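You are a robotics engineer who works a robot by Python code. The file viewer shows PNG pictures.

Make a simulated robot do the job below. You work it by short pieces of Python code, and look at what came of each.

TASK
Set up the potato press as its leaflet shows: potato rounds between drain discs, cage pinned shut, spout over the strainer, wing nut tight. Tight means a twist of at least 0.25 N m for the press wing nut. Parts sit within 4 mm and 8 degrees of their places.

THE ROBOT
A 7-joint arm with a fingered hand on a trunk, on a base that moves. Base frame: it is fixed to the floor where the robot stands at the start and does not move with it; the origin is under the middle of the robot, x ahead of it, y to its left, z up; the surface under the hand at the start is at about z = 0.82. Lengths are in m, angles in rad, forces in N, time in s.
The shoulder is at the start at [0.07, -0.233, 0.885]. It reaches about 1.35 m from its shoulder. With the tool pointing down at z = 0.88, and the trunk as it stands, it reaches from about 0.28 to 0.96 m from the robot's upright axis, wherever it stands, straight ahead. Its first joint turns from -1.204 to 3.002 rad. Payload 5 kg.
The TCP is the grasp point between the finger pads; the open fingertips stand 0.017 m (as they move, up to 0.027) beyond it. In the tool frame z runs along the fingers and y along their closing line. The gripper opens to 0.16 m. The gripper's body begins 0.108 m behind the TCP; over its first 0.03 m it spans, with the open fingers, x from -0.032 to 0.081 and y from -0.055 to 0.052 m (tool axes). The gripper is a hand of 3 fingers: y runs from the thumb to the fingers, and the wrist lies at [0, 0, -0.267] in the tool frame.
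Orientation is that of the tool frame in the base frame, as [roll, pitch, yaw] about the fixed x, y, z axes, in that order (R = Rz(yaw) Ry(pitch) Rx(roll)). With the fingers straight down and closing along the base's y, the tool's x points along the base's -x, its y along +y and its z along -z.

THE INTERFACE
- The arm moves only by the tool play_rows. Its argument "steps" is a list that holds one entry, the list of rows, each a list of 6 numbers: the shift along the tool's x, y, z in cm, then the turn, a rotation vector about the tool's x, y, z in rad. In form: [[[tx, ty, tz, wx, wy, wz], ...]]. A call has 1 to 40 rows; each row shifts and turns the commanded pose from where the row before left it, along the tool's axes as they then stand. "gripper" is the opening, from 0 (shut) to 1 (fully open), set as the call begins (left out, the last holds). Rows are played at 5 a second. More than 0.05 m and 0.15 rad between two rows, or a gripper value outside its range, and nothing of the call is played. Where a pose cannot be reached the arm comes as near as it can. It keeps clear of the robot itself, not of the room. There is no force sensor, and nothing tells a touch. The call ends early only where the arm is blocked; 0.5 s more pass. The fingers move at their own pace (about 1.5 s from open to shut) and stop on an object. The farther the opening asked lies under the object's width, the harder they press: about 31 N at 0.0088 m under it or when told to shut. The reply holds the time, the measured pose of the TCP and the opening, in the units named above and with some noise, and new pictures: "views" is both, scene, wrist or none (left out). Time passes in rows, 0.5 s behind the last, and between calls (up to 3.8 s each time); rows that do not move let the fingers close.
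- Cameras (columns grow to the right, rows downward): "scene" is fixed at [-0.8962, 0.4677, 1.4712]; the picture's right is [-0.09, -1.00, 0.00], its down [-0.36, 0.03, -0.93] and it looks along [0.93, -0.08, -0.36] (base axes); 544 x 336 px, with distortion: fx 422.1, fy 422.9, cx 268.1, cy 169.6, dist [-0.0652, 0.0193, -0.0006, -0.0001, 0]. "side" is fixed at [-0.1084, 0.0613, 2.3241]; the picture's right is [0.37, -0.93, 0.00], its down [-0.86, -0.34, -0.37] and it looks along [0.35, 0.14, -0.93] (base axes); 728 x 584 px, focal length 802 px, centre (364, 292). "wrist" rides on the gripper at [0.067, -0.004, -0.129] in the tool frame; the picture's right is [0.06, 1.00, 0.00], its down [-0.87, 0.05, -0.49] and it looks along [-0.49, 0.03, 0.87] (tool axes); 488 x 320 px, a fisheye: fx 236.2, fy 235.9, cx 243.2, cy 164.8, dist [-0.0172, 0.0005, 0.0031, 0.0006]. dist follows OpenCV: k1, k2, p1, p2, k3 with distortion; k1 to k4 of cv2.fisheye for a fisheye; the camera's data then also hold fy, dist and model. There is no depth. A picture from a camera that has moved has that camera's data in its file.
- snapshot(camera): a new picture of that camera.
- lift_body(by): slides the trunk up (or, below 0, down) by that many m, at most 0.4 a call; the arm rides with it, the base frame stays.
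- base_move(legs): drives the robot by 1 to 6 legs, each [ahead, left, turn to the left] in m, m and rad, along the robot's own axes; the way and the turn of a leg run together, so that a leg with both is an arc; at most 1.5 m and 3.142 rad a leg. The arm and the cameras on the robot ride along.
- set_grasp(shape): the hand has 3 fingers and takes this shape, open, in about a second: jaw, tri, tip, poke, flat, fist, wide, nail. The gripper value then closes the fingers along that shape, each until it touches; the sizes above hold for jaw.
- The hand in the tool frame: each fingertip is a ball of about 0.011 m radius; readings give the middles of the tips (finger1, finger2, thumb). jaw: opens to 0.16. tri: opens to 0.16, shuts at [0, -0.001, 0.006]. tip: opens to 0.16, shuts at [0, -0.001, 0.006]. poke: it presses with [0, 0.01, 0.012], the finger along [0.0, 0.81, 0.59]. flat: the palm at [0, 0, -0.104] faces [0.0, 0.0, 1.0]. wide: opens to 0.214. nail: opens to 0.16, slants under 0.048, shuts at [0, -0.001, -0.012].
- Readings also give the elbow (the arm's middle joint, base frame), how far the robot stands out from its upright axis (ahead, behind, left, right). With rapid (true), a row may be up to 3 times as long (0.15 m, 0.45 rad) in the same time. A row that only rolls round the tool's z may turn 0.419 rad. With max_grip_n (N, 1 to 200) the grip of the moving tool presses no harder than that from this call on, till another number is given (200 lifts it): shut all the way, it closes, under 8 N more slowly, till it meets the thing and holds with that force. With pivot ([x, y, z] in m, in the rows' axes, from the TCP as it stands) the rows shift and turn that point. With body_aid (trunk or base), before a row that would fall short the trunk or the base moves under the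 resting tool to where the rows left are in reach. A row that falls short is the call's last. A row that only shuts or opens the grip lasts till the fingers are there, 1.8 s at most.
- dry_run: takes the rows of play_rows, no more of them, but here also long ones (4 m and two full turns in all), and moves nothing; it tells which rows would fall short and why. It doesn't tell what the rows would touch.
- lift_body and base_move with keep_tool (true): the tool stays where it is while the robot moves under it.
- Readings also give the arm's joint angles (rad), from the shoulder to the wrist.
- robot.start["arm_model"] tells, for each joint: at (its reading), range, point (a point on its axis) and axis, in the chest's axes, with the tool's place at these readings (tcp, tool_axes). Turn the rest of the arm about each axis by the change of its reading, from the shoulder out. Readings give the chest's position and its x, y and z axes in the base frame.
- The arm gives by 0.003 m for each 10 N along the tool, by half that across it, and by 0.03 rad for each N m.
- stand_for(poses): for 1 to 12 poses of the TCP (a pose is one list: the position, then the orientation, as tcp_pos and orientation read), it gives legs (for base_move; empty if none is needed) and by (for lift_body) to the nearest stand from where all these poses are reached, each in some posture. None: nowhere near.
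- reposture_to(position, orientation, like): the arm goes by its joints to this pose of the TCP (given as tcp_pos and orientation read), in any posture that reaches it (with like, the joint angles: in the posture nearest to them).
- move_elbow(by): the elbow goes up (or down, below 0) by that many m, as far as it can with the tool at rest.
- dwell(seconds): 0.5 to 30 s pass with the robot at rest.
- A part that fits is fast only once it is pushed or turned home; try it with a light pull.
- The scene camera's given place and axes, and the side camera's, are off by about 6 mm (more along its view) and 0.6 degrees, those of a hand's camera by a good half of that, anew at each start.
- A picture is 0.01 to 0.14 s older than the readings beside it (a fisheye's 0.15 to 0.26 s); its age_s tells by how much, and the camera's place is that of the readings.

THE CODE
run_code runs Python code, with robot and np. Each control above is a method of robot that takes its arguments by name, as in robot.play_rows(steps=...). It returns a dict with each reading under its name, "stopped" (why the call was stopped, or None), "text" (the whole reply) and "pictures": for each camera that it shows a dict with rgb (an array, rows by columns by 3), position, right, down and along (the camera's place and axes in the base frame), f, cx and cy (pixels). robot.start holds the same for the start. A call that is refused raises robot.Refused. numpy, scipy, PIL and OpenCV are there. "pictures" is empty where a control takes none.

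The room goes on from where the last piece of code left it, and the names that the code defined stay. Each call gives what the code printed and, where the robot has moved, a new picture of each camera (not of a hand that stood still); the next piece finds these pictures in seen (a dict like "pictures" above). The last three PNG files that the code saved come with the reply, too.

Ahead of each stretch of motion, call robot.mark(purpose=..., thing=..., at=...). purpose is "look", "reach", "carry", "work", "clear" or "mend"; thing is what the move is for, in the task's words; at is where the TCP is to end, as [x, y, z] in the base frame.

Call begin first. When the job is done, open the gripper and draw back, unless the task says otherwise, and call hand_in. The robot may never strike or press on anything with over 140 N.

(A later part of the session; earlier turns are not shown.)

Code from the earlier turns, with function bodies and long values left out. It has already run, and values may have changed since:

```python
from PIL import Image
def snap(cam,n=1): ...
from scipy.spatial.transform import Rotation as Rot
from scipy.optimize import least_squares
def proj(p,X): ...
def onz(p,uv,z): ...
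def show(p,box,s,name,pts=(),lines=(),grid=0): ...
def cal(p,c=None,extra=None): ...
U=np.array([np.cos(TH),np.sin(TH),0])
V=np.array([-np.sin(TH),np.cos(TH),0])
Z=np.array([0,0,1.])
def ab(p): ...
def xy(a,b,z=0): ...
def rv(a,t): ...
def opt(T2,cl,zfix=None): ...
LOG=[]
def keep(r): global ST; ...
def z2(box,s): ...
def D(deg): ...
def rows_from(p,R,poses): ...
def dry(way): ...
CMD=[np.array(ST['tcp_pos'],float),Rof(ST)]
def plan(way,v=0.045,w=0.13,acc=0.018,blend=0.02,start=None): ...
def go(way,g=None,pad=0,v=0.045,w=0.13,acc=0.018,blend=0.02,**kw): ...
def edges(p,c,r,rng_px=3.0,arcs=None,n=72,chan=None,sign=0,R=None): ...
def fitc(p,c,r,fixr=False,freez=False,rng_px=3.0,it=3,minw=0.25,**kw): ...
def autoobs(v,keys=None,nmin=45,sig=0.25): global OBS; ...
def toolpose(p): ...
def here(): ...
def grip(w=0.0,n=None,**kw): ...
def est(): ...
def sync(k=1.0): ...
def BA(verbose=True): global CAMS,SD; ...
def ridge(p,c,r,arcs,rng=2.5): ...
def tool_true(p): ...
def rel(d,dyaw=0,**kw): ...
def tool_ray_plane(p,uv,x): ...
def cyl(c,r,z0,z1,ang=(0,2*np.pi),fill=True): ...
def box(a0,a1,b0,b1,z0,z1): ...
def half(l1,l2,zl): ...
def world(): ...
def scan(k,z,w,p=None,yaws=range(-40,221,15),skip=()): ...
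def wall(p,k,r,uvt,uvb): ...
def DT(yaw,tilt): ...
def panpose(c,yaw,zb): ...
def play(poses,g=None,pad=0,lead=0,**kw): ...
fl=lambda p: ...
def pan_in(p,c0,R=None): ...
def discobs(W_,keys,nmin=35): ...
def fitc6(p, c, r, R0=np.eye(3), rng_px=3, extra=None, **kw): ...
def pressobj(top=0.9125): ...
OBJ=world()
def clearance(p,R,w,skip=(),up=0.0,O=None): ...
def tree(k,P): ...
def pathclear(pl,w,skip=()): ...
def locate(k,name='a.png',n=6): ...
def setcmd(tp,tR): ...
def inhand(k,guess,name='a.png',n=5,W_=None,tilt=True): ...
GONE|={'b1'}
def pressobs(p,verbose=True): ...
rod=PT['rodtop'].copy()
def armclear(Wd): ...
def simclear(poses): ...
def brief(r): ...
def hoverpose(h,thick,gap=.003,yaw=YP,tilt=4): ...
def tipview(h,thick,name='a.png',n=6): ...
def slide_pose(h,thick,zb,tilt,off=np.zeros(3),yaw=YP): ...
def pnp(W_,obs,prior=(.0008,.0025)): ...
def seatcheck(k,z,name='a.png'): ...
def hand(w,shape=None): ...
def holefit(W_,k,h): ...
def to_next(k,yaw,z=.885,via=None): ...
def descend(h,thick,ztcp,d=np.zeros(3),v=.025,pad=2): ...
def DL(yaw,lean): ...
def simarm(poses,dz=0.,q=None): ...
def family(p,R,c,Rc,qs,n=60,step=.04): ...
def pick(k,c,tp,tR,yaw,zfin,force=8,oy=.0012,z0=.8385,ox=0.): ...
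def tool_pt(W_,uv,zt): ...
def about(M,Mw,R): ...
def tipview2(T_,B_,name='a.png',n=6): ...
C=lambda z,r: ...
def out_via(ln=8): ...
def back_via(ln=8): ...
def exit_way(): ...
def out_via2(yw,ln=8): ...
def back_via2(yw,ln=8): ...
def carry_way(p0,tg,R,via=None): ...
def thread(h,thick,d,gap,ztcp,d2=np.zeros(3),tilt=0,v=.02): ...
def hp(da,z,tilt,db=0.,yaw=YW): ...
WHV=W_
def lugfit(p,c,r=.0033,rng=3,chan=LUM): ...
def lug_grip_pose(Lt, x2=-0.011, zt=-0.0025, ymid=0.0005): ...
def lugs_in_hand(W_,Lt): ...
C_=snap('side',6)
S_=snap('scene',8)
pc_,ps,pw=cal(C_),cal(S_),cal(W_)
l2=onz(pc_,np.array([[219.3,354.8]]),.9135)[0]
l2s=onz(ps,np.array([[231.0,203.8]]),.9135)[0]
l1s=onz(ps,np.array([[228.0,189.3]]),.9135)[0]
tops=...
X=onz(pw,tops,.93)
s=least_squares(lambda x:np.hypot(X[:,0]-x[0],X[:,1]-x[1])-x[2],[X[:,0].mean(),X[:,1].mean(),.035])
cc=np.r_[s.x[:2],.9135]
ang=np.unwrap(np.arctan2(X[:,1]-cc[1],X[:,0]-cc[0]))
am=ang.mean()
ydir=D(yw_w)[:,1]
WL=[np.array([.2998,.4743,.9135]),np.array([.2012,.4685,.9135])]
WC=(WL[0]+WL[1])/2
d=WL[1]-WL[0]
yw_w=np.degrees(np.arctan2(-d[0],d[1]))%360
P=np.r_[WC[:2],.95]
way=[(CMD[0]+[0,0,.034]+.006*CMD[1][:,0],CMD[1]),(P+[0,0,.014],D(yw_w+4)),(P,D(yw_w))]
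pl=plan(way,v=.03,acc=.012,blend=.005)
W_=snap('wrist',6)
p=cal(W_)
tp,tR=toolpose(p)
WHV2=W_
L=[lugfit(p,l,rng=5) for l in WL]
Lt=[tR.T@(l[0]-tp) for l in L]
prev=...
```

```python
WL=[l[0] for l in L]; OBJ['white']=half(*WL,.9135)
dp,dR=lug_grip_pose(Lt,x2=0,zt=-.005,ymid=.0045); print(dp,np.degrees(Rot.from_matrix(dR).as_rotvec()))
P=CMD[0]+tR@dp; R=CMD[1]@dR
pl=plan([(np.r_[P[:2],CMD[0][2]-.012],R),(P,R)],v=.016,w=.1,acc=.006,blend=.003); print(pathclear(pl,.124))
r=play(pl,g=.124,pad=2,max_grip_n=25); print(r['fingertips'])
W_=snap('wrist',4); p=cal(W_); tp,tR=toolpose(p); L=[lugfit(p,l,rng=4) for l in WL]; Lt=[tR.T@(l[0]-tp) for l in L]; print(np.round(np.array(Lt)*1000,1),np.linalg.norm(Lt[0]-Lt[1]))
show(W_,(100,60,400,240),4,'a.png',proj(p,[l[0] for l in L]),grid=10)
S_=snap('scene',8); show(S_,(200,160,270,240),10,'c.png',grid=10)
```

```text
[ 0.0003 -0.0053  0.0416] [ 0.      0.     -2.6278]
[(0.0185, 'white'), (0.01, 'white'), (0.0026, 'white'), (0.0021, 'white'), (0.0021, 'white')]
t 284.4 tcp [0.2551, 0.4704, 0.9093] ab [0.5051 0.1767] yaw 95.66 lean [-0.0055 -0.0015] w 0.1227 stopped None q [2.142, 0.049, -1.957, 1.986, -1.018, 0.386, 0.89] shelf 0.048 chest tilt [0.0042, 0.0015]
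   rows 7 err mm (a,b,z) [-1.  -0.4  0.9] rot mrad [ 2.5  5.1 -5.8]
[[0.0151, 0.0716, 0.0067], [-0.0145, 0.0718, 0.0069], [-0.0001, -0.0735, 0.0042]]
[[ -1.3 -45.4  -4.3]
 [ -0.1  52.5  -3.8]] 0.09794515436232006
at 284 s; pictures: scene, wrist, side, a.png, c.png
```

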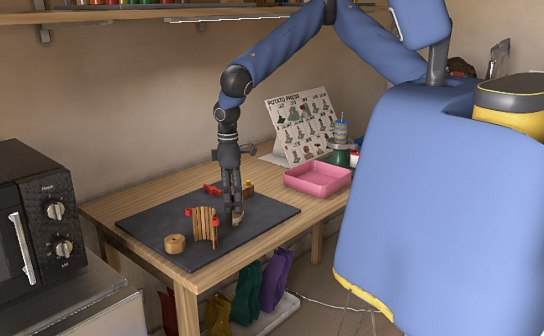

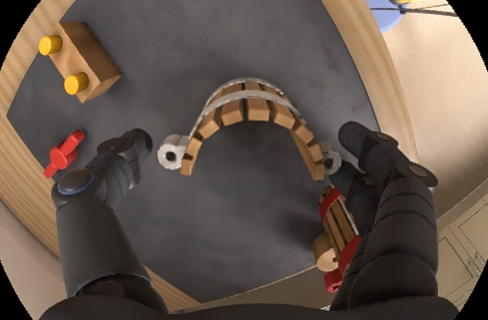

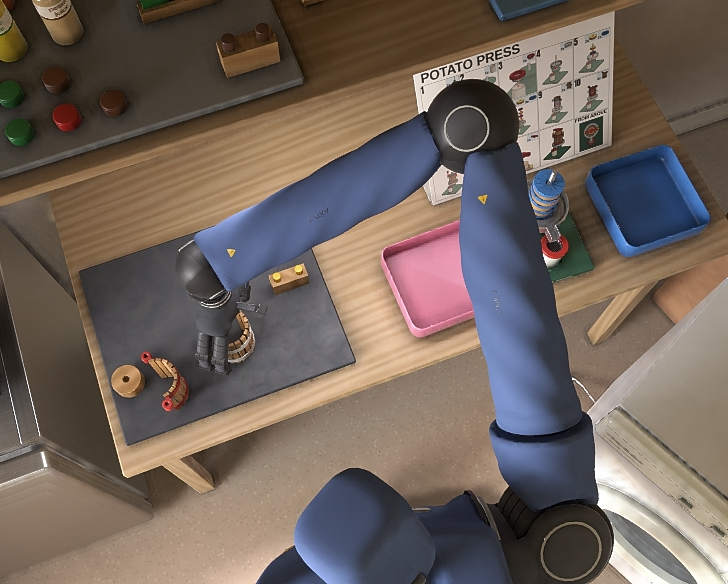

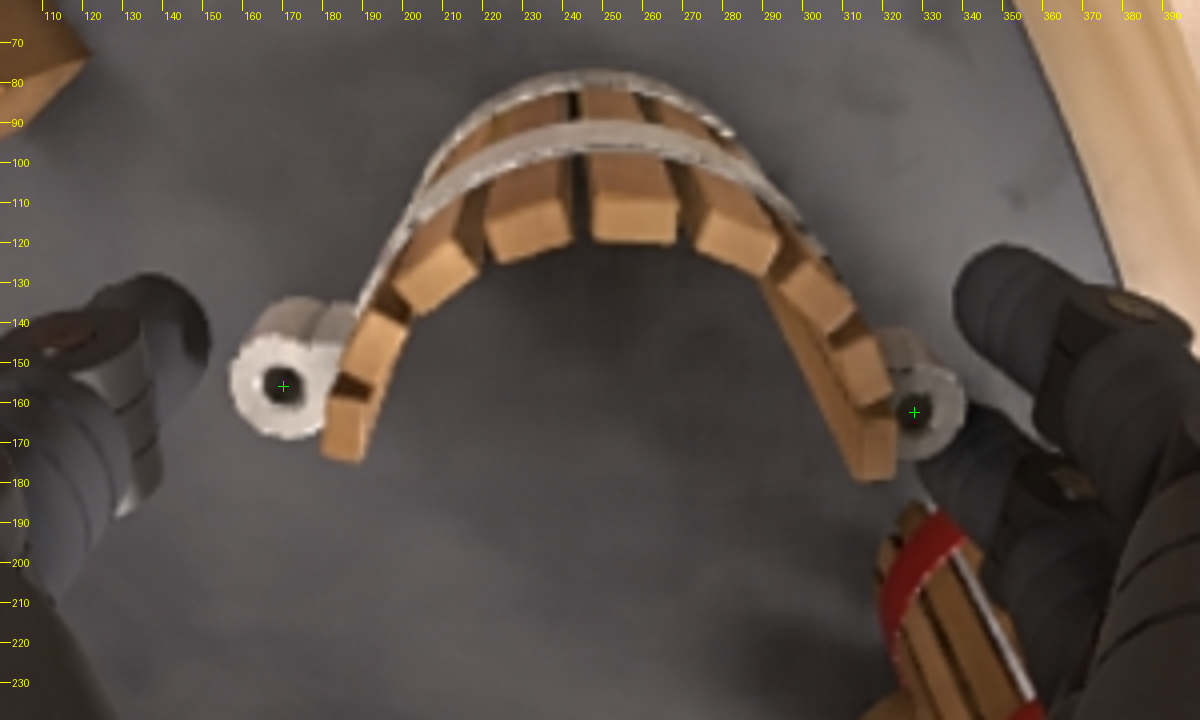

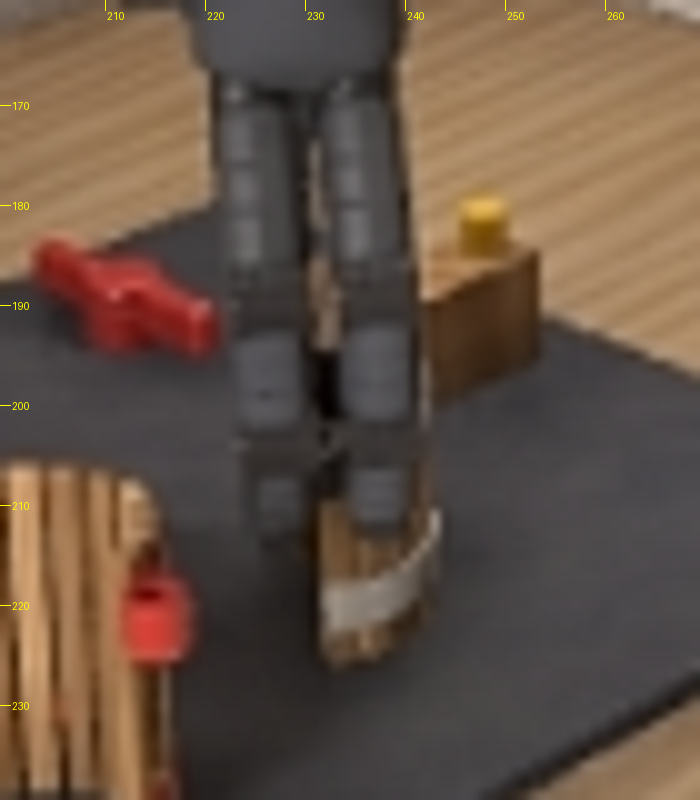

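```python
r=play([],g=.098,pad=4); print(r['fingertips'])
W_=snap('wrist',6); WG0=W_; Lt0=lugs_in_hand(W_,Lt)
show(W_,(100,60,400,240),4,'a.png',grid=10)
```

```text
t 286.3 tcp [0.2551, 0.4703, 0.9093] ab [0.505  0.1766] yaw 95.66 lean [-0.0055 -0.0015] w 0.0882 stopped None q [2.142, 0.049, -1.957, 1.986, -1.018, 0.386, 0.892] shelf 0.048 chest tilt [0.0042, 0.0015]
   rows 4 err mm (a,b,z) [-1.1 -0.5  0.9] rot mrad [ 2.5  5.1 -5.8]
[[0.015, 0.0559, 0.0064], [-0.0151, 0.0543, 0.0068], [0.0, -0.0543, 0.0048]]
  lug [  0.  -45.4  -4.3] 3.9 0.21 11
  lug [ 0.8 52.7 -3.8] 3.69 0.54 6
  dist 0.0981
at 286 s; pictures: scene, wrist, side, a.png
```

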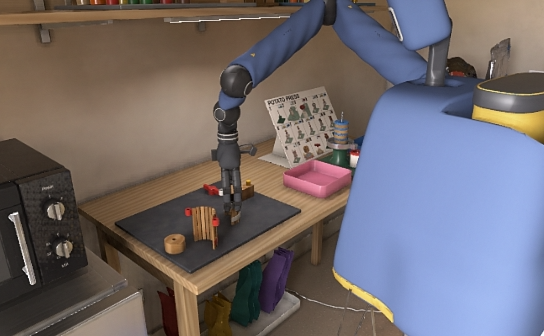

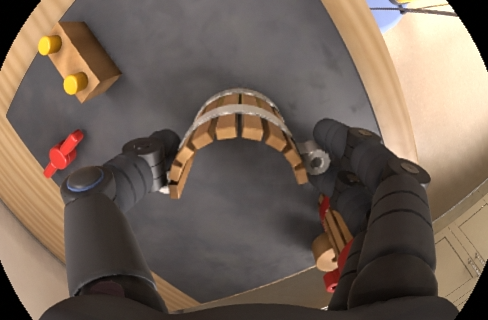

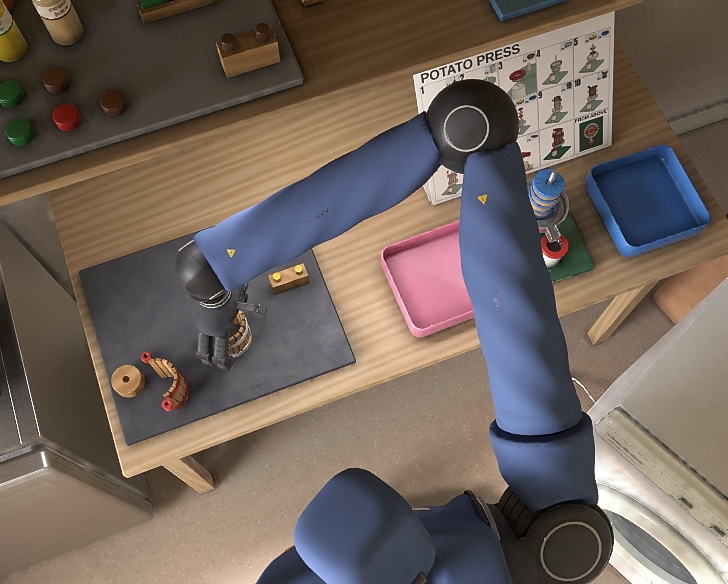

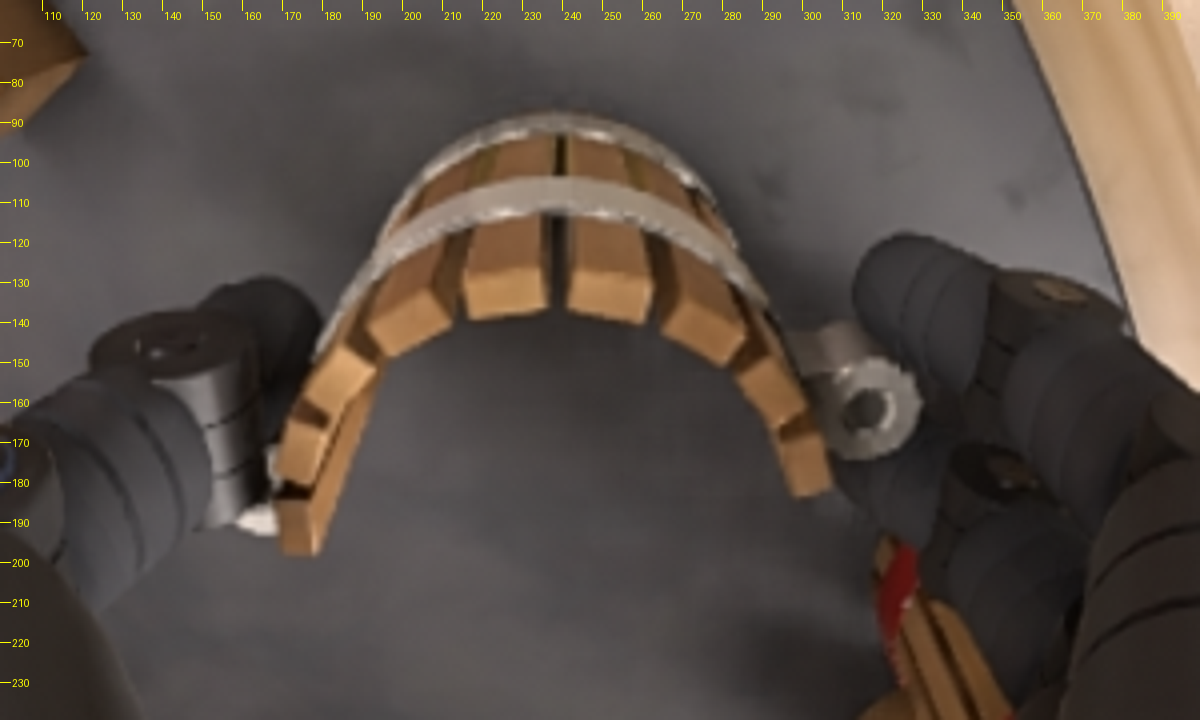

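```python
W_=snap('wrist',6); p=cal(W_); tp,tR=toolpose(p)
l2=lugfit(p,onz(p,np.array([[316,161.5]]),.9135)[0],rng=3); print(l2,(1000*tR.T@(l2[0]-tp)).round(1))
show(W_,(150,70,350,210),6,'a.png',proj(p,[l2[0]]),grid=10)
print(np.abs(W_['f32']-WG0['f32'])[70:210,150:350].mean())
```

```text
(array([0.2107, 0.4666, 0.9135]), np.float64(0.0035319673039541696), 0.212866158556342, 25) [-0.  44.3 -3.8]
2.3654087301587308
at 286 s; pictures: a.png
```

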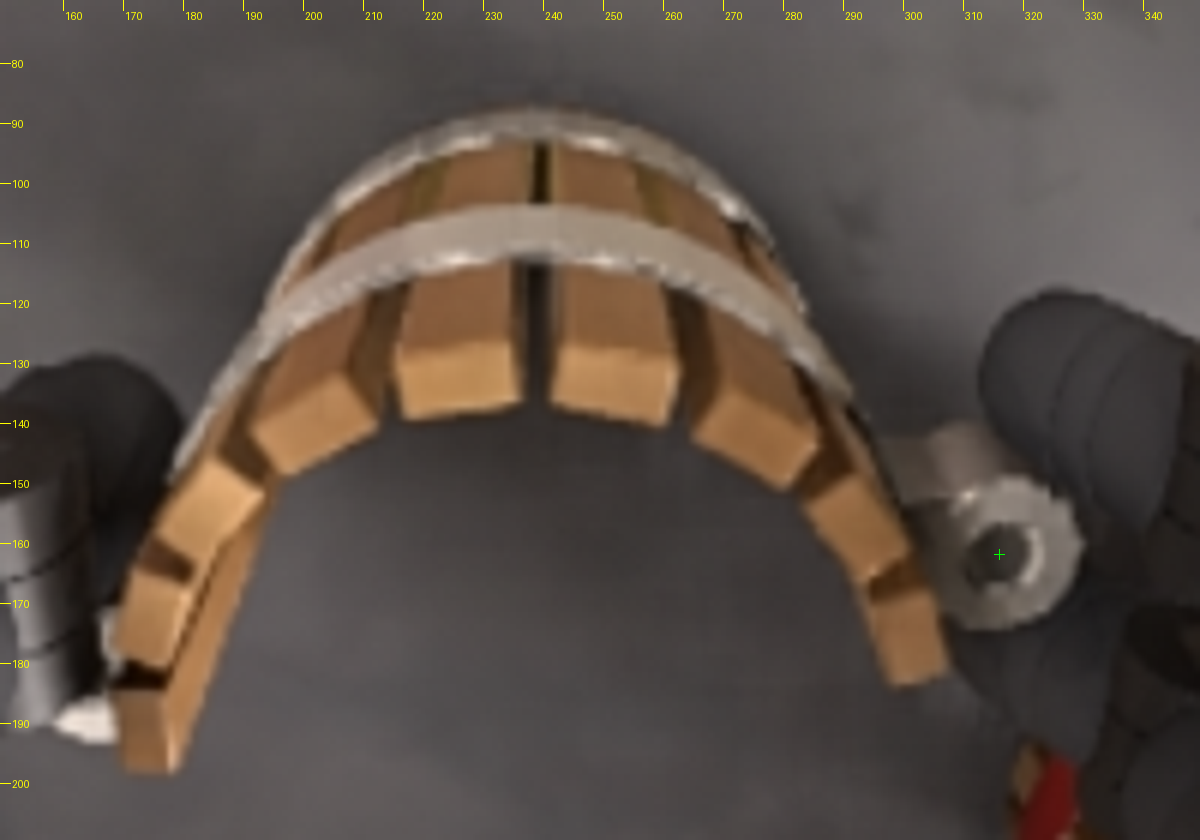

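```python
r=play([],g=.078,pad=3,max_grip_n=7); print(r['fingertips'])
W_=snap('wrist',6); WG0=W_; p=cal(W_); tp,tR=toolpose(p)
l2=lugfit(p,l2[0],rng=3); print(l2,(1000*tR.T@(l2[0]-tp)).round(1))
show(W_,(150,70,350,210),6,'a.png',proj(p,[l2[0]]),grid=10)
```

```text
t 287.3 tcp [0.2552, 0.4704, 0.9091] ab [0.5052 0.1766] yaw 95.66 lean [-0.0055 -0.0015] w 0.0811 stopped None q [2.142, 0.049, -1.957, 1.986, -1.018, 0.386, 0.892] shelf 0.048 chest tilt [0.0042, 0.0015]
   rows 3 err mm (a,b,z) [-0.9 -0.4  0.7] rot mrad [ 2.5  5.1 -5.8]
[[0.0146, 0.0501, 0.0062], [-0.0147, 0.0528, 0.0056], [0.0, -0.051, 0.005]]
(array([0.2115, 0.4666, 0.9135]), np.float64(0.0036624112119883435), 0.21828938357121358, 27) [-0.  43.5 -4.1]
at 287 s; pictures: scene, wrist, side, a.png
```

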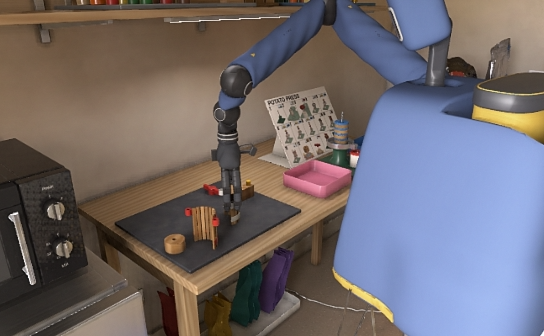

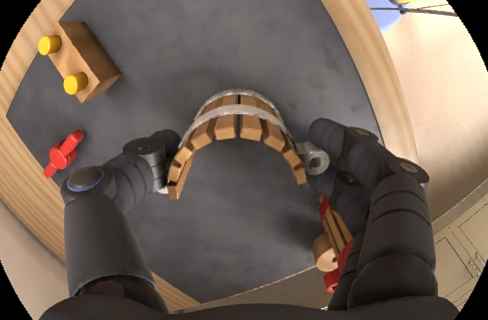

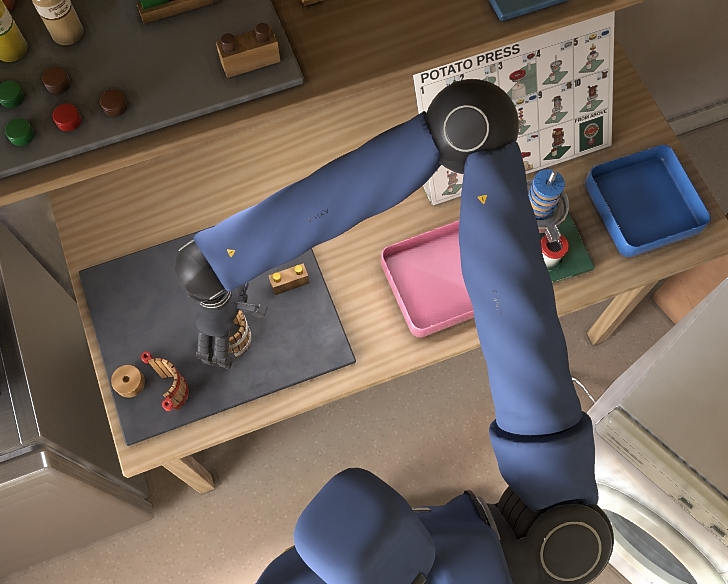

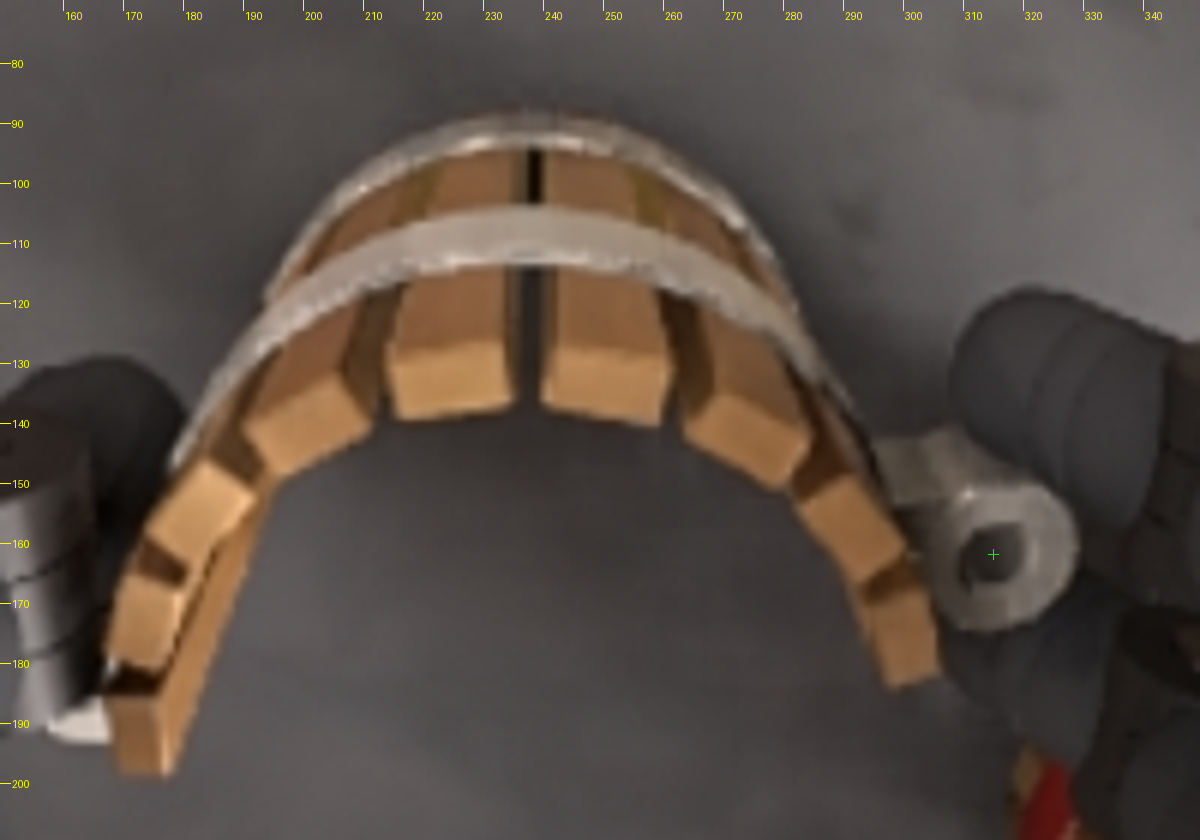

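```python
W_=snap('wrist',6); WG0=W_; p=cal(W_); tp,tR=toolpose(p)
l2=lugfit(p,l2[0],rng=3); print(l2,(1000*tR.T@(l2[0]-tp)).round(1))
show(W_,(150,70,350,210),6,'a.png',proj(p,[l2[0]]),grid=10)
```

```text
(array([0.2115, 0.4666, 0.9135]), np.float64(0.003659378742899952), 0.18695769374225016, 28) [ 0.  43.5 -4.1]
at 287 s; pictures: a.png
```

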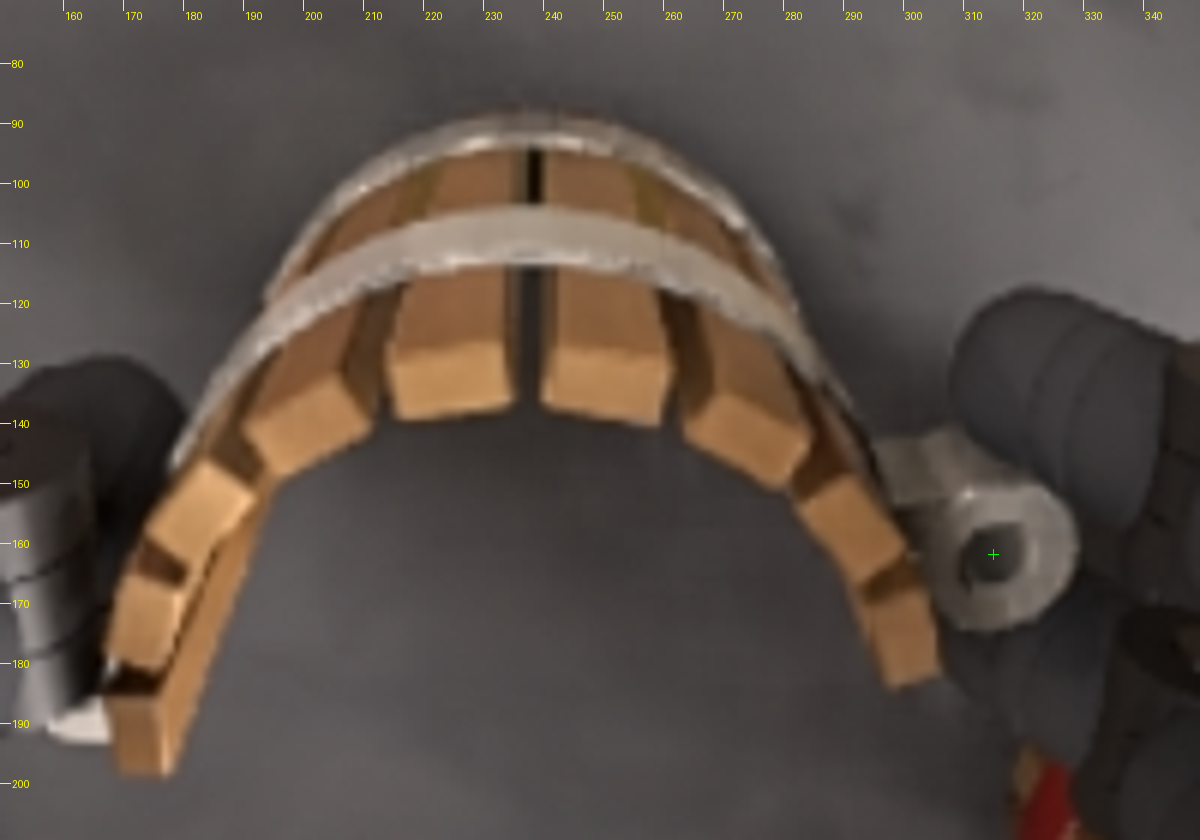

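```python
robot.mark(purpose='carry',thing='white cage half',at=fl(np.r_[rod[:2],.989]))
r=rel([0,0,.006],v=.003,acc=.003,pad=2); print(r['fingertips'])
W_=snap('wrist',6); WG1=W_
def pair(A,B,box=(150,70,350,210),s=5,name='a.png'):
    a=show(A,box,s,None,grid=10); b=show(B,box,s,None,grid=10); im=Image.new('RGB',(a.width,2*a.height)); im.paste(a,(0,0)); im.paste(b,(0,a.height)); im.save(name)
pair(WG0,WG1)
```

```text
t 288.2 tcp [0.2546, 0.4698, 0.9136] ab [0.5043 0.1766] yaw 95.66 lean [-0.0044 -0.0024] w 0.0811 stopped None q [2.154, 0.047, -1.96, 1.986, -1.011, 0.396, 0.894] shelf 0.051 chest tilt [0.0042, 0.0016]
   rows 4 err mm (a,b,z) [-1.8 -0.5 -0.8] rot mrad [ 1.1  4.9 -5.8]
[[0.0146, 0.0501, 0.0062], [-0.0147, 0.0528, 0.0056], [0.0, -0.051, 0.005]]
at 288 s; pictures: scene, wrist, side, a.png
```

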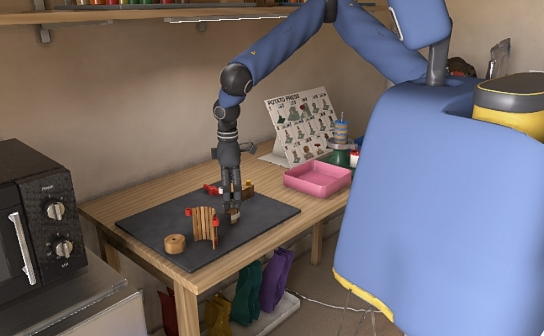

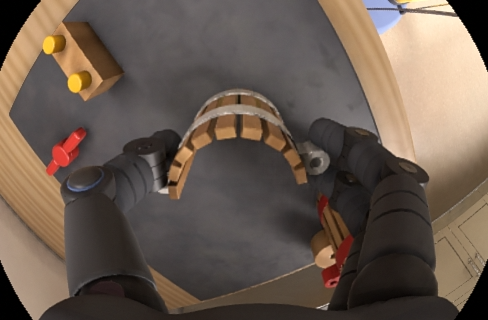

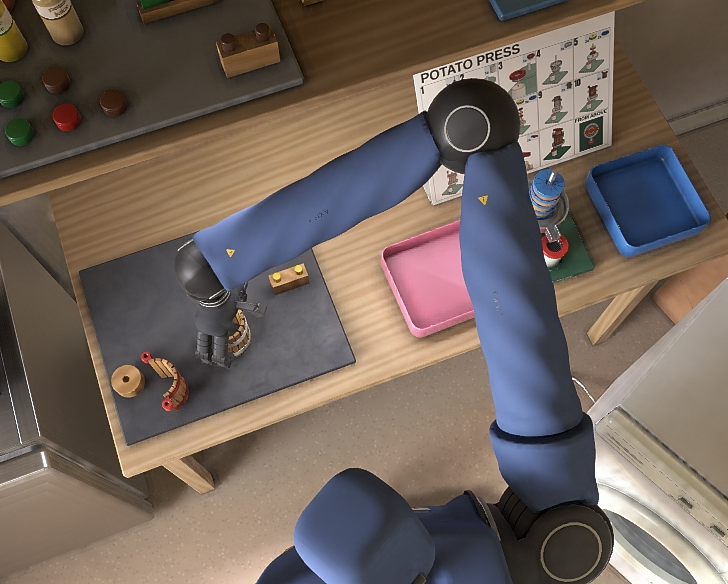

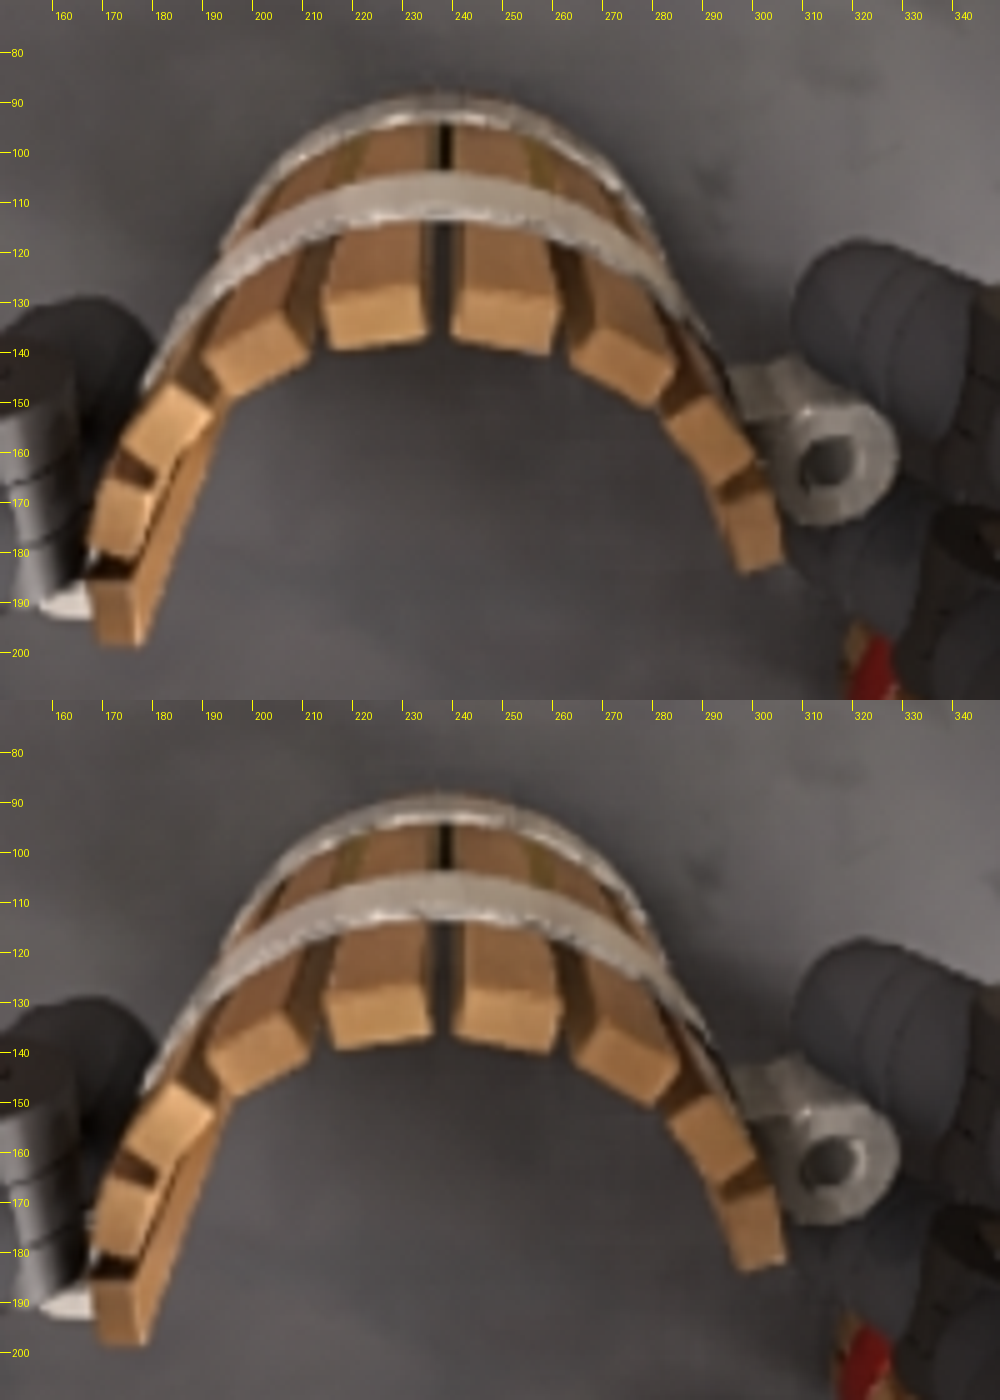

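```python
from scipy.ndimage import gaussian_filter, map_coordinates
from scipy.optimize import minimize
def grads(W_,s=.6):
    I=np.log(W_['f32'] .mean(2)+25) if 'f32' in W_ else np.log(W_['rgb'].mean(2)+25.); return gaussian_filter(I,s,order=(0,1)),gaussian_filter(I,s,order=(1,0))
# half frame: origin on the axis at lug-top height (white), x convex, z up
def half_segments(sh):
    rin,t,w,zt,dth=sh[:5]; S=[]
    for k in range(9):
        th=np.radians((k-4)*dth); e=np.array([np.cos(th),np.sin(th),0]); n=np.array([-np.sin(th),np.cos(th),0])
        c=[e*r+n*s*w/2+[0,0,zt] for r,s in ((rin,-1),(rin,1),(rin+t,1),(rin+t,-1))]
        for i in range(4): S.append((c[i],c[(i+1)%4]))
    return S
def seg_pts(S,m=5):
    ts=(np.arange(m)+.75)/(m+.5); A=np.array([a+(b-a)*t for a,b in S for t in ts]); T=np.array([(b-a)/np.linalg.norm(b-a) for a,b in S for t in ts]); return A,T
def arc_pts(r,z,a0,a1,n=30,c=(0,0)):
    th=np.radians(np.linspace(a0,a1,n)); return np.c_[c[0]+r*np.cos(th),c[1]+r*np.sin(th),z+0*th],np.c_[-np.sin(th),np.cos(th),0*th]
def edge_score(p,G,A,T):
    u=proj(p,A); d=proj(p,A+1e-4*T)-u; d/=np.linalg.norm(d,axis=1)[:,None]
    gx=map_coordinates(G[0],[u[:,1],u[:,0]],order=3,mode='nearest'); gy=map_coordinates(G[1],[u[:,1],u[:,0]],order=3,mode='nearest')
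    return np.sqrt(np.abs(gx*d[:,1]-gy*d[:,0])+.005).mean()
def hframe(l1,l2):
    y=(l1-l2)/np.linalg.norm(l1-l2); z=np.array([0,0,1.]); x=np.cross(y,z); x/=np.linalg.norm(x); return (l1+l2)/2,np.c_[x,np.cross(z,x),z]
cv=[]
for Wv,g in ((WHV,[np.array([.3424,.4594,.9135]),np.array([.2619,.4037,.9135])]),(WHV2,[np.array([.3004,.476,.9135]),np.array([.2026,.4659,.9135])])):
    p=cal(Wv); l=[lugfit(p,x)[0] for x in g]; cv.append((Wv,p,grads(Wv),*hframe(*l)))
def cost(x):
    sh=np.r_[x[:4]/1000,x[4]]; A,T=seg_pts(half_segments(sh)); A=A+[x[5]/1000,0,0]
    return -sum(edge_score(p,G,c+A@R.T,T@R.T) for _,p,G,c,R in cv)
best_=None
for z0 in (15,18):
  for r0 in (31.5,33):
    s=minimize(cost,[r0,6.5,10.5,z0,20,0],method='Powell',options=dict(xtol=.02,ftol=1e-4,maxfev=500)); print(s.x.round(2),round(s.fun,4))
    if best_ is None or s.fun<best_.fun: best_=s
SH=np.r_[best_.x[:4]/1000,best_.x[4]]; X0=best_.x[5]/1000
Wv,p,G,c,R=cv[1]; show(Wv,(160,60,330,160),7,'a.png',lines=[proj(p,c+(np.array(s_)+[X0,0,0])@R.T) for s_ in half_segments(SH)],grid=10)
```

```text
[32.41  5.36  9.47 20.65 20.03 -0.62] -0.9946
[32.46  5.37  9.47 20.35 20.04 -0.73] -0.9951
[32.    5.24 11.75 21.57 19.41  0.11] -0.8538
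[32.13  5.26 11.8  20.99 19.41 -0.15] -0.8532
at 288 s; pictures: a.png
```

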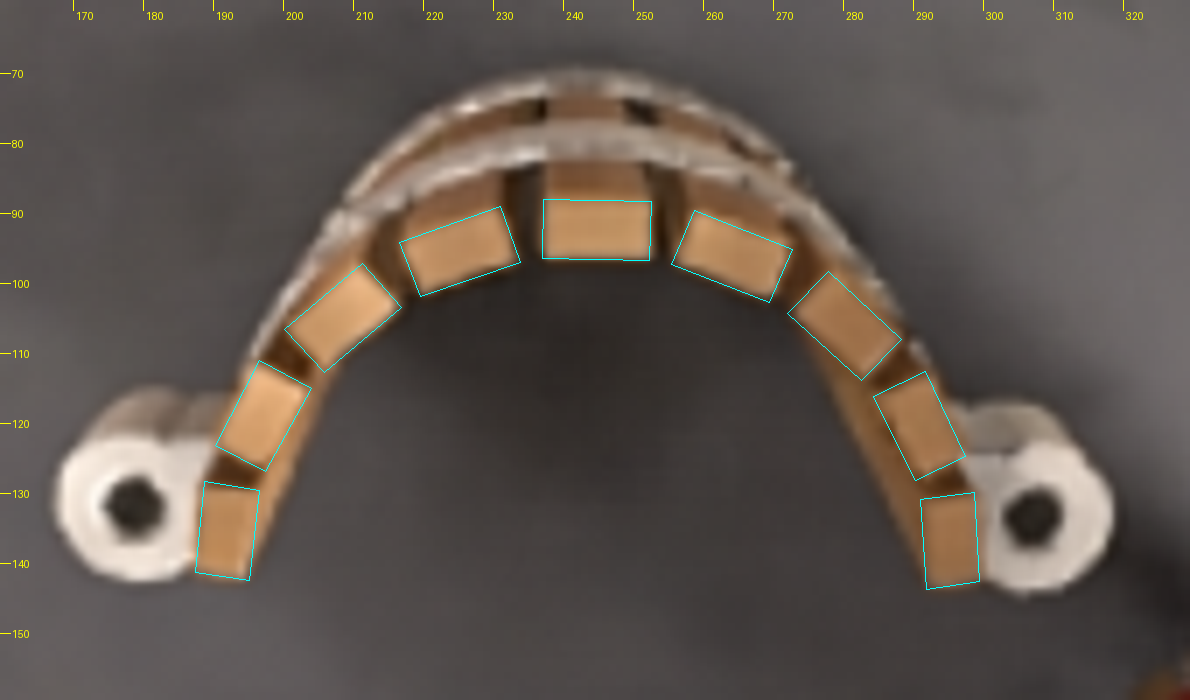

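```python
s=minimize(lambda x:cost(np.r_[x,0]),[32.4,5.4,9.5,19.5,20],method='Powell',options=dict(xtol=.02,ftol=1e-5)); print(s.x.round(2),s.fun); SH=np.r_[s.x[:4]/1000,s.x[4]]
SA,STg=seg_pts(half_segments(SH))
def fit_half(p,G,c,R,free=(0,1,5),A=None,T=None):
    A=SA if A is None else A; T=STg if T is None else T; free=list(free)
    def pose(y):
        x=np.zeros(6); x[free]=y; return c+R@x[:3]/1000,R@Rot.from_rotvec(x[3:]/40).as_matrix()
    def f(y):
        c_,R_=pose(y); return -edge_score(p,G,c_+A@R_.T,T@R_.T)
    s=minimize(f,np.zeros(len(free)),method='Nelder-Mead',options=dict(initial_simplex=np.r_[np.zeros((1,len(free))),.7*np.eye(len(free))],xatol=.01,fatol=1e-5)); return (*pose(s.x),-s.fun)
p=cal(WG0); tp,tR=toolpose(p); G=grads(WG0)
res=[]
for a in (10.5,12,13.5):
    l1t=np.array([-.098*np.sin(np.radians(a)),.0435-.098*np.cos(np.radians(a)),0]); l1=tp+tR@l1t; l1[2]=.9135
    res.append(fit_half(p,G,*hframe(l1,l2[0]))); print(res[-1][0],res[-1][2])
c,R,_=max(res,key=lambda x:x[2]); HC=tR.T@(c-tp); HR=tR.T@R; print('centre in tool',HC*1000,'yaw in tool',np.degrees(np.arctan2(HR[1,0],HR[0,0])),'axis',HR[:,2])
c2,R2,sc2=fit_half(p,G,c,R,(0,1,2,5)); print('free z',tR.T@(c2-tp)*1000,sc2)
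# hoop edges
for z in np.arange(-.085,-.0,.002):
    row=[np.mean([edge_score(p_,G_,c_+arc_pts(r,z,-45,45)[0]@R_.T,arc_pts(r,z,-45,45)[1]@R_.T) for p_,G_,c_,R_ in [(p,G,c,R)]+[x[1:] for x in cv]]) for r in (.038,.0385,.039,.0395,.04)]
    if max(row)>.36: print(round(z,3),np.round(row,2))
show(WG0,(150,70,350,210),6,'a.png',proj(p,[c+.049*R[:,1],c-.049*R[:,1]]),lines=[proj(p,c+np.array(s_)@R.T) for s_ in half_segments(SH)],grid=10)
```

```text
[32.09  5.32  9.4  21.78 20.08] -0.9911714960311809
[0.2581 0.4814 0.9135] 0.4690243376877279
[0.2581 0.4814 0.9135] 0.46902380409651906
[0.2581 0.4814 0.9135] 0.46902395999750757
centre in tool [-10.0798  -4.311   -4.3538] yaw in tool -12.054287546697477 axis [-0.0019  0.0056 -1.    ]
free z [-9.5989 -4.2972 -5.3341] 0.47920543403475135
-0.077 [0.37 0.35 0.3  0.23 0.16]
-0.075 [0.38 0.36 0.32 0.26 0.18]
-0.073 [0.4  0.38 0.34 0.28 0.21]
-0.071 [0.4  0.4  0.36 0.31 0.23]
-0.069 [0.39 0.42 0.39 0.33 0.25]
-0.067 [0.37 0.42 0.42 0.35 0.28]
-0.065 [0.34 0.41 0.43 0.39 0.3 ]
-0.063 [0.31 0.39 0.43 0.42 0.34]
-0.061 [0.28 0.35 0.42 0.43 0.38]
-0.059 [0.27 0.32 0.4  0.43 0.41]
-0.057 [0.28 0.3  0.37 0.42 0.42]
-0.055 [0.31 0.29 0.35 0.4  0.42]
-0.053 [0.33 0.29 0.33 0.39 0.4 ]
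-0.051 [0.36 0.29 0.3  0.38 0.39]
-0.049 [0.43 0.31 0.29 0.36 0.39]
-0.047 [0.45 0.39 0.27 0.32 0.39]
-0.045 [0.44 0.44 0.33 0.28 0.37]
-0.043 [0.4  0.45 0.4  0.29 0.32]
-0.041 [0.34 0.43 0.44 0.35 0.29]
-0.039 [0.28 0.38 0.44 0.4  0.31]
-0.037 [0.23 0.34 0.41 0.41 0.36]
-0.035 [0.23 0.28 0.38 0.4  0.38]
-0.033 [0.25 0.24 0.33 0.39 0.39]
-0.031 [0.29 0.23 0.29 0.36 0.38]
-0.029 [0.31 0.26 0.25 0.32 0.37]
-0.023 [0.36 0.34 0.29 0.24 0.29]
-0.021 [0.39 0.37 0.32 0.26 0.26]
-0.019 [0.38 0.41 0.35 0.28 0.25]
-0.017 [0.34 0.41 0.4  0.32 0.26]
-0.015 [0.28 0.38 0.43 0.38 0.28]
-0.013 [0.23 0.32 0.41 0.43 0.34]
-0.011 [0.21 0.25 0.36 0.43 0.4 ]
-0.009 [0.21 0.22 0.28 0.39 0.42]
-0.007 [0.22 0.22 0.24 0.32 0.39]
at 288 s; pictures: a.png
```

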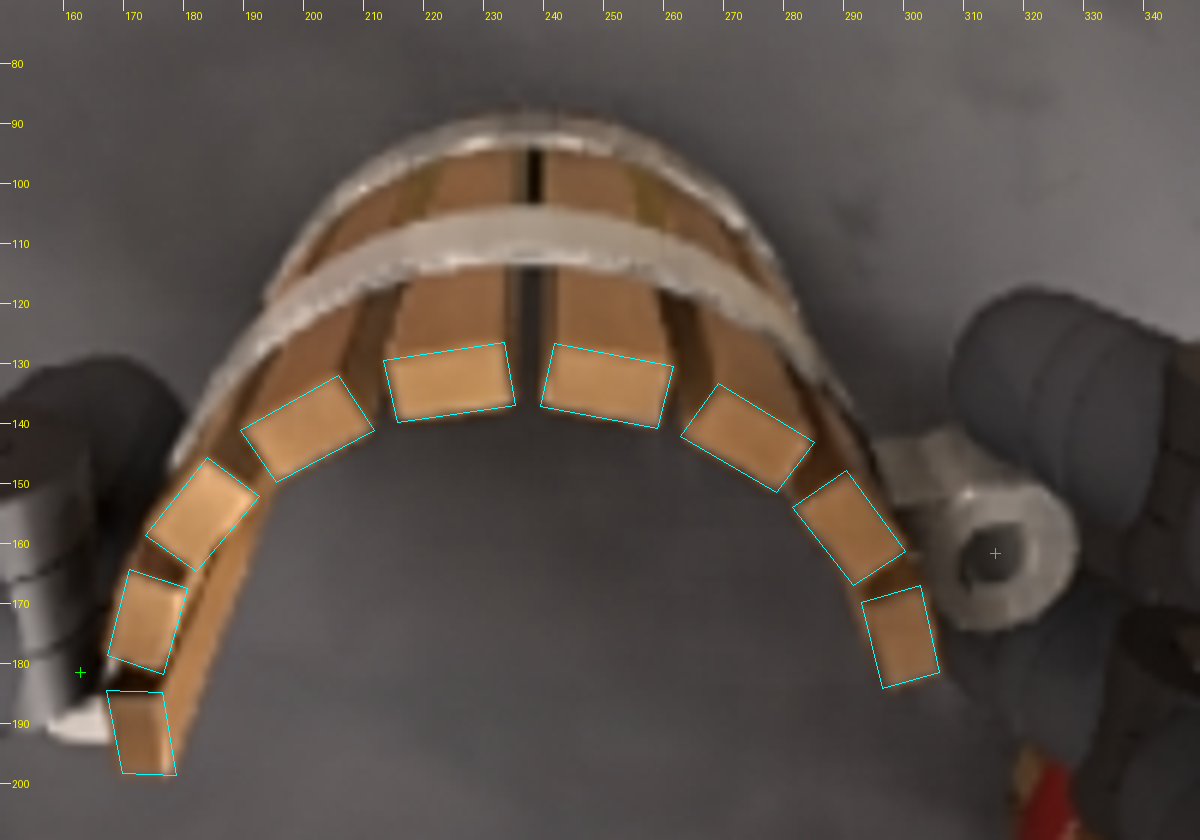

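```python
HEAD=40.; ZF=.9125; ZLW=.0825; ZTOP=ZLW+SH[3]
def half_cloud(zl):
    P=[]
    for z in np.arange(-ZLW,SH[3]+.001,.004):
        for r in (.032,.0395): P.append(arc_pts(r,z,-89,89,40)[0])
    for s_ in (1,-1):
        for z in np.linspace(zl-.017,zl,5): P.append(arc_pts(.009,z,0,360,16,(0,s_*.049))[0])
    return np.concatenate(P)
HCL=half_cloud(0)
def half_pose(da,dz,tilt=0,db=0,head=HEAD,dyaw=0):
    # tool pose that puts the held half's frame at the press, shifted/tilted (tilt: top toward the robot)
    Rh=rv(V,-np.radians(tilt))@rv(Z,np.radians(head+dyaw)); Rt=Rh@HR.T
    return np.r_[rod[:2],ZF+ZLW+dz]+da*U+db*V-Rt@HC,Rt
def heldclear(pl,skip=('white',)):
    full=[(CMD[0],CMD[1])]+list(pl); out=[]; Q=HC+HCL@HR.T
    for (a,Ra),(b,Rb) in zip(full[:-1],full[1:]):
        m=(9,'')
        for t in (.5,1):
            X=a+(b-a)*t+Q@(Ra if t<.6 else Rb).T
            for k,P in OBJ.items():
                if k in skip or k in GONE: continue
                d=tree(k,P).query(X,distance_upper_bound=.2)[0].min()
                if d<m[0]: m=(round(float(d),4),k)
        out.append(m)
    return out
way=[(CMD[0]+[0,0,.07]-.015*V,rv(Z,np.radians(3))@CMD[1]),(xy(.55,-.14,1.035),DL(172,8)),half_pose(.046,.052,12,.13),half_pose(.046,.052,12,.0),half_pose(.03,.042,9)]
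pl=plan(way,v=.035,w=.11,acc=.01,blend=.008); o=simarm(pl); print(len(pl)); 
for x,h_,k_,(a,_) in zip(o,heldclear(pl),pathclear(pl,.085,('white',)),pl): print(ab(a).round(3),round(a[2],3),round(x[0],3),x[1][[2,4,6]].round(2),h_,k_)
print(robot.dry_run(steps=[rows_from(CMD[0],CMD[1],pl)])['text'])
```

```text
27
[0.506 0.175] 0.924 0.053 [-1.96 -1.01  0.88] (0.0769, 'red') (0.0476, 'red')
[0.506 0.171] 0.943 0.056 [-1.94 -1.02  0.86] (0.077, 'holder') (0.0523, 'red')
[0.506 0.165] 0.972 0.06 [-1.93 -1.03  0.82] (0.0742, 'holder') (0.0649, 'red')
[0.509 0.145] 0.987 0.061 [-1.94 -1.03  0.72] (0.0643, 'holder') (0.0848, 'red')
[0.512 0.12 ] 0.991 0.061 [-1.96 -1.03  0.6 ] (0.0512, 'holder') (0.0935, 'pin1')
[0.516 0.094] 0.996 0.062 [-1.99 -1.02  0.47] (0.0406, 'pin1') (0.0925, 'pin1')
[0.52  0.069] 1.0 0.061 [-2.01 -1.02  0.33] (0.0375, 'pin1') (0.0937, 'pin1')
[0.523 0.044] 1.004 0.06 [-2.04 -1.01  0.2 ] (0.0382, 'pin1') (0.0982, 'pin1')
[0.527 0.018] 1.008 0.059 [-2.07 -1.01  0.06] (0.0432, 'pin2') (0.103, 'pin2')
[ 0.531 -0.007] 1.013 0.057 [-2.1  -1.01 -0.08] (0.0465, 'pin2') (0.1074, 'pin2')
[ 0.534 -0.032] 1.017 0.055 [-2.13 -1.01 -0.22] (0.0515, 'pin2') (0.1132, 'pin2')
[ 0.538 -0.058] 1.021 0.053 [-2.16 -1.   -0.36] (0.0618, 'pin2') (0.1217, 'pin2')
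[ 0.542 -0.083] 1.025 0.051 [-2.19 -1.   -0.51] (0.0769, 'pin2') (0.1325, 'pin2')
[ 0.545 -0.108] 1.03 0.049 [-2.22 -1.   -0.66] (0.0856, 'pink') (0.1397, 'pink')
[ 0.549 -0.134] 1.034 0.047 [-2.25 -1.   -0.82] (0.0851, 'pink') (0.1409, 'pink')
[ 0.555 -0.165] 1.036 0.043 [-2.29 -1.01 -0.98] (0.0867, 'pink') (0.1428, 'pink')
[ 0.562 -0.199] 1.038 0.038 [-2.34 -1.01 -1.15] (0.0889, 'pink') (0.1447, 'pink')
[ 0.568 -0.232] 1.039 0.034 [-2.38 -1.02 -1.32] (0.0907, 'pink') (0.1427, 'stack')
[ 0.575 -0.266] 1.041 0.03 [-2.43 -1.02 -1.48] (0.0927, 'pink') (0.1111, 'stack')
[ 0.582 -0.299] 1.042 0.025 [-2.47 -1.03 -1.65] (0.0929, 'leaf') (0.0837, 'stack')
[ 0.588 -0.333] 1.044 0.021 [-2.51 -1.03 -1.82] (0.0715, 'stack') (0.0581, 'stack')
[ 0.592 -0.367] 1.045 0.018 [-2.55 -1.04 -1.94] (0.0465, 'stack') (0.0326, 'stack')
[ 0.592 -0.401] 1.045 0.017 [-2.57 -1.07 -2.02] (0.0278, 'stack') (0.0084, 'rod')
[ 0.592 -0.435] 1.045 0.014 [-2.57 -1.12 -2.1 ] (0.0235, 'stack') (0.0049, 'rod')
[ 0.592 -0.464] 1.044 0.013 [-2.57 -1.15 -2.16] (0.0242, 'stack') (0.0151, 'stack')
[ 0.584 -0.478] 1.039 0.013 [-2.57 -1.19 -2.2 ] (0.0247, 'stack') (0.0214, 'stack')
[ 0.575 -0.478] 1.034 0.014 [-2.57 -1.2  -2.2 ] (0.0176, 'stack') (0.0195, 'stack')
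every row is in reach
fingertips at the last pose, as now bent (base frame): [[0.784, -0.005, 1.029], [0.759, -0.022, 1.024], [0.723, 0.078, 1.031]]
at 288 s; pictures: scene, wrist, side
```

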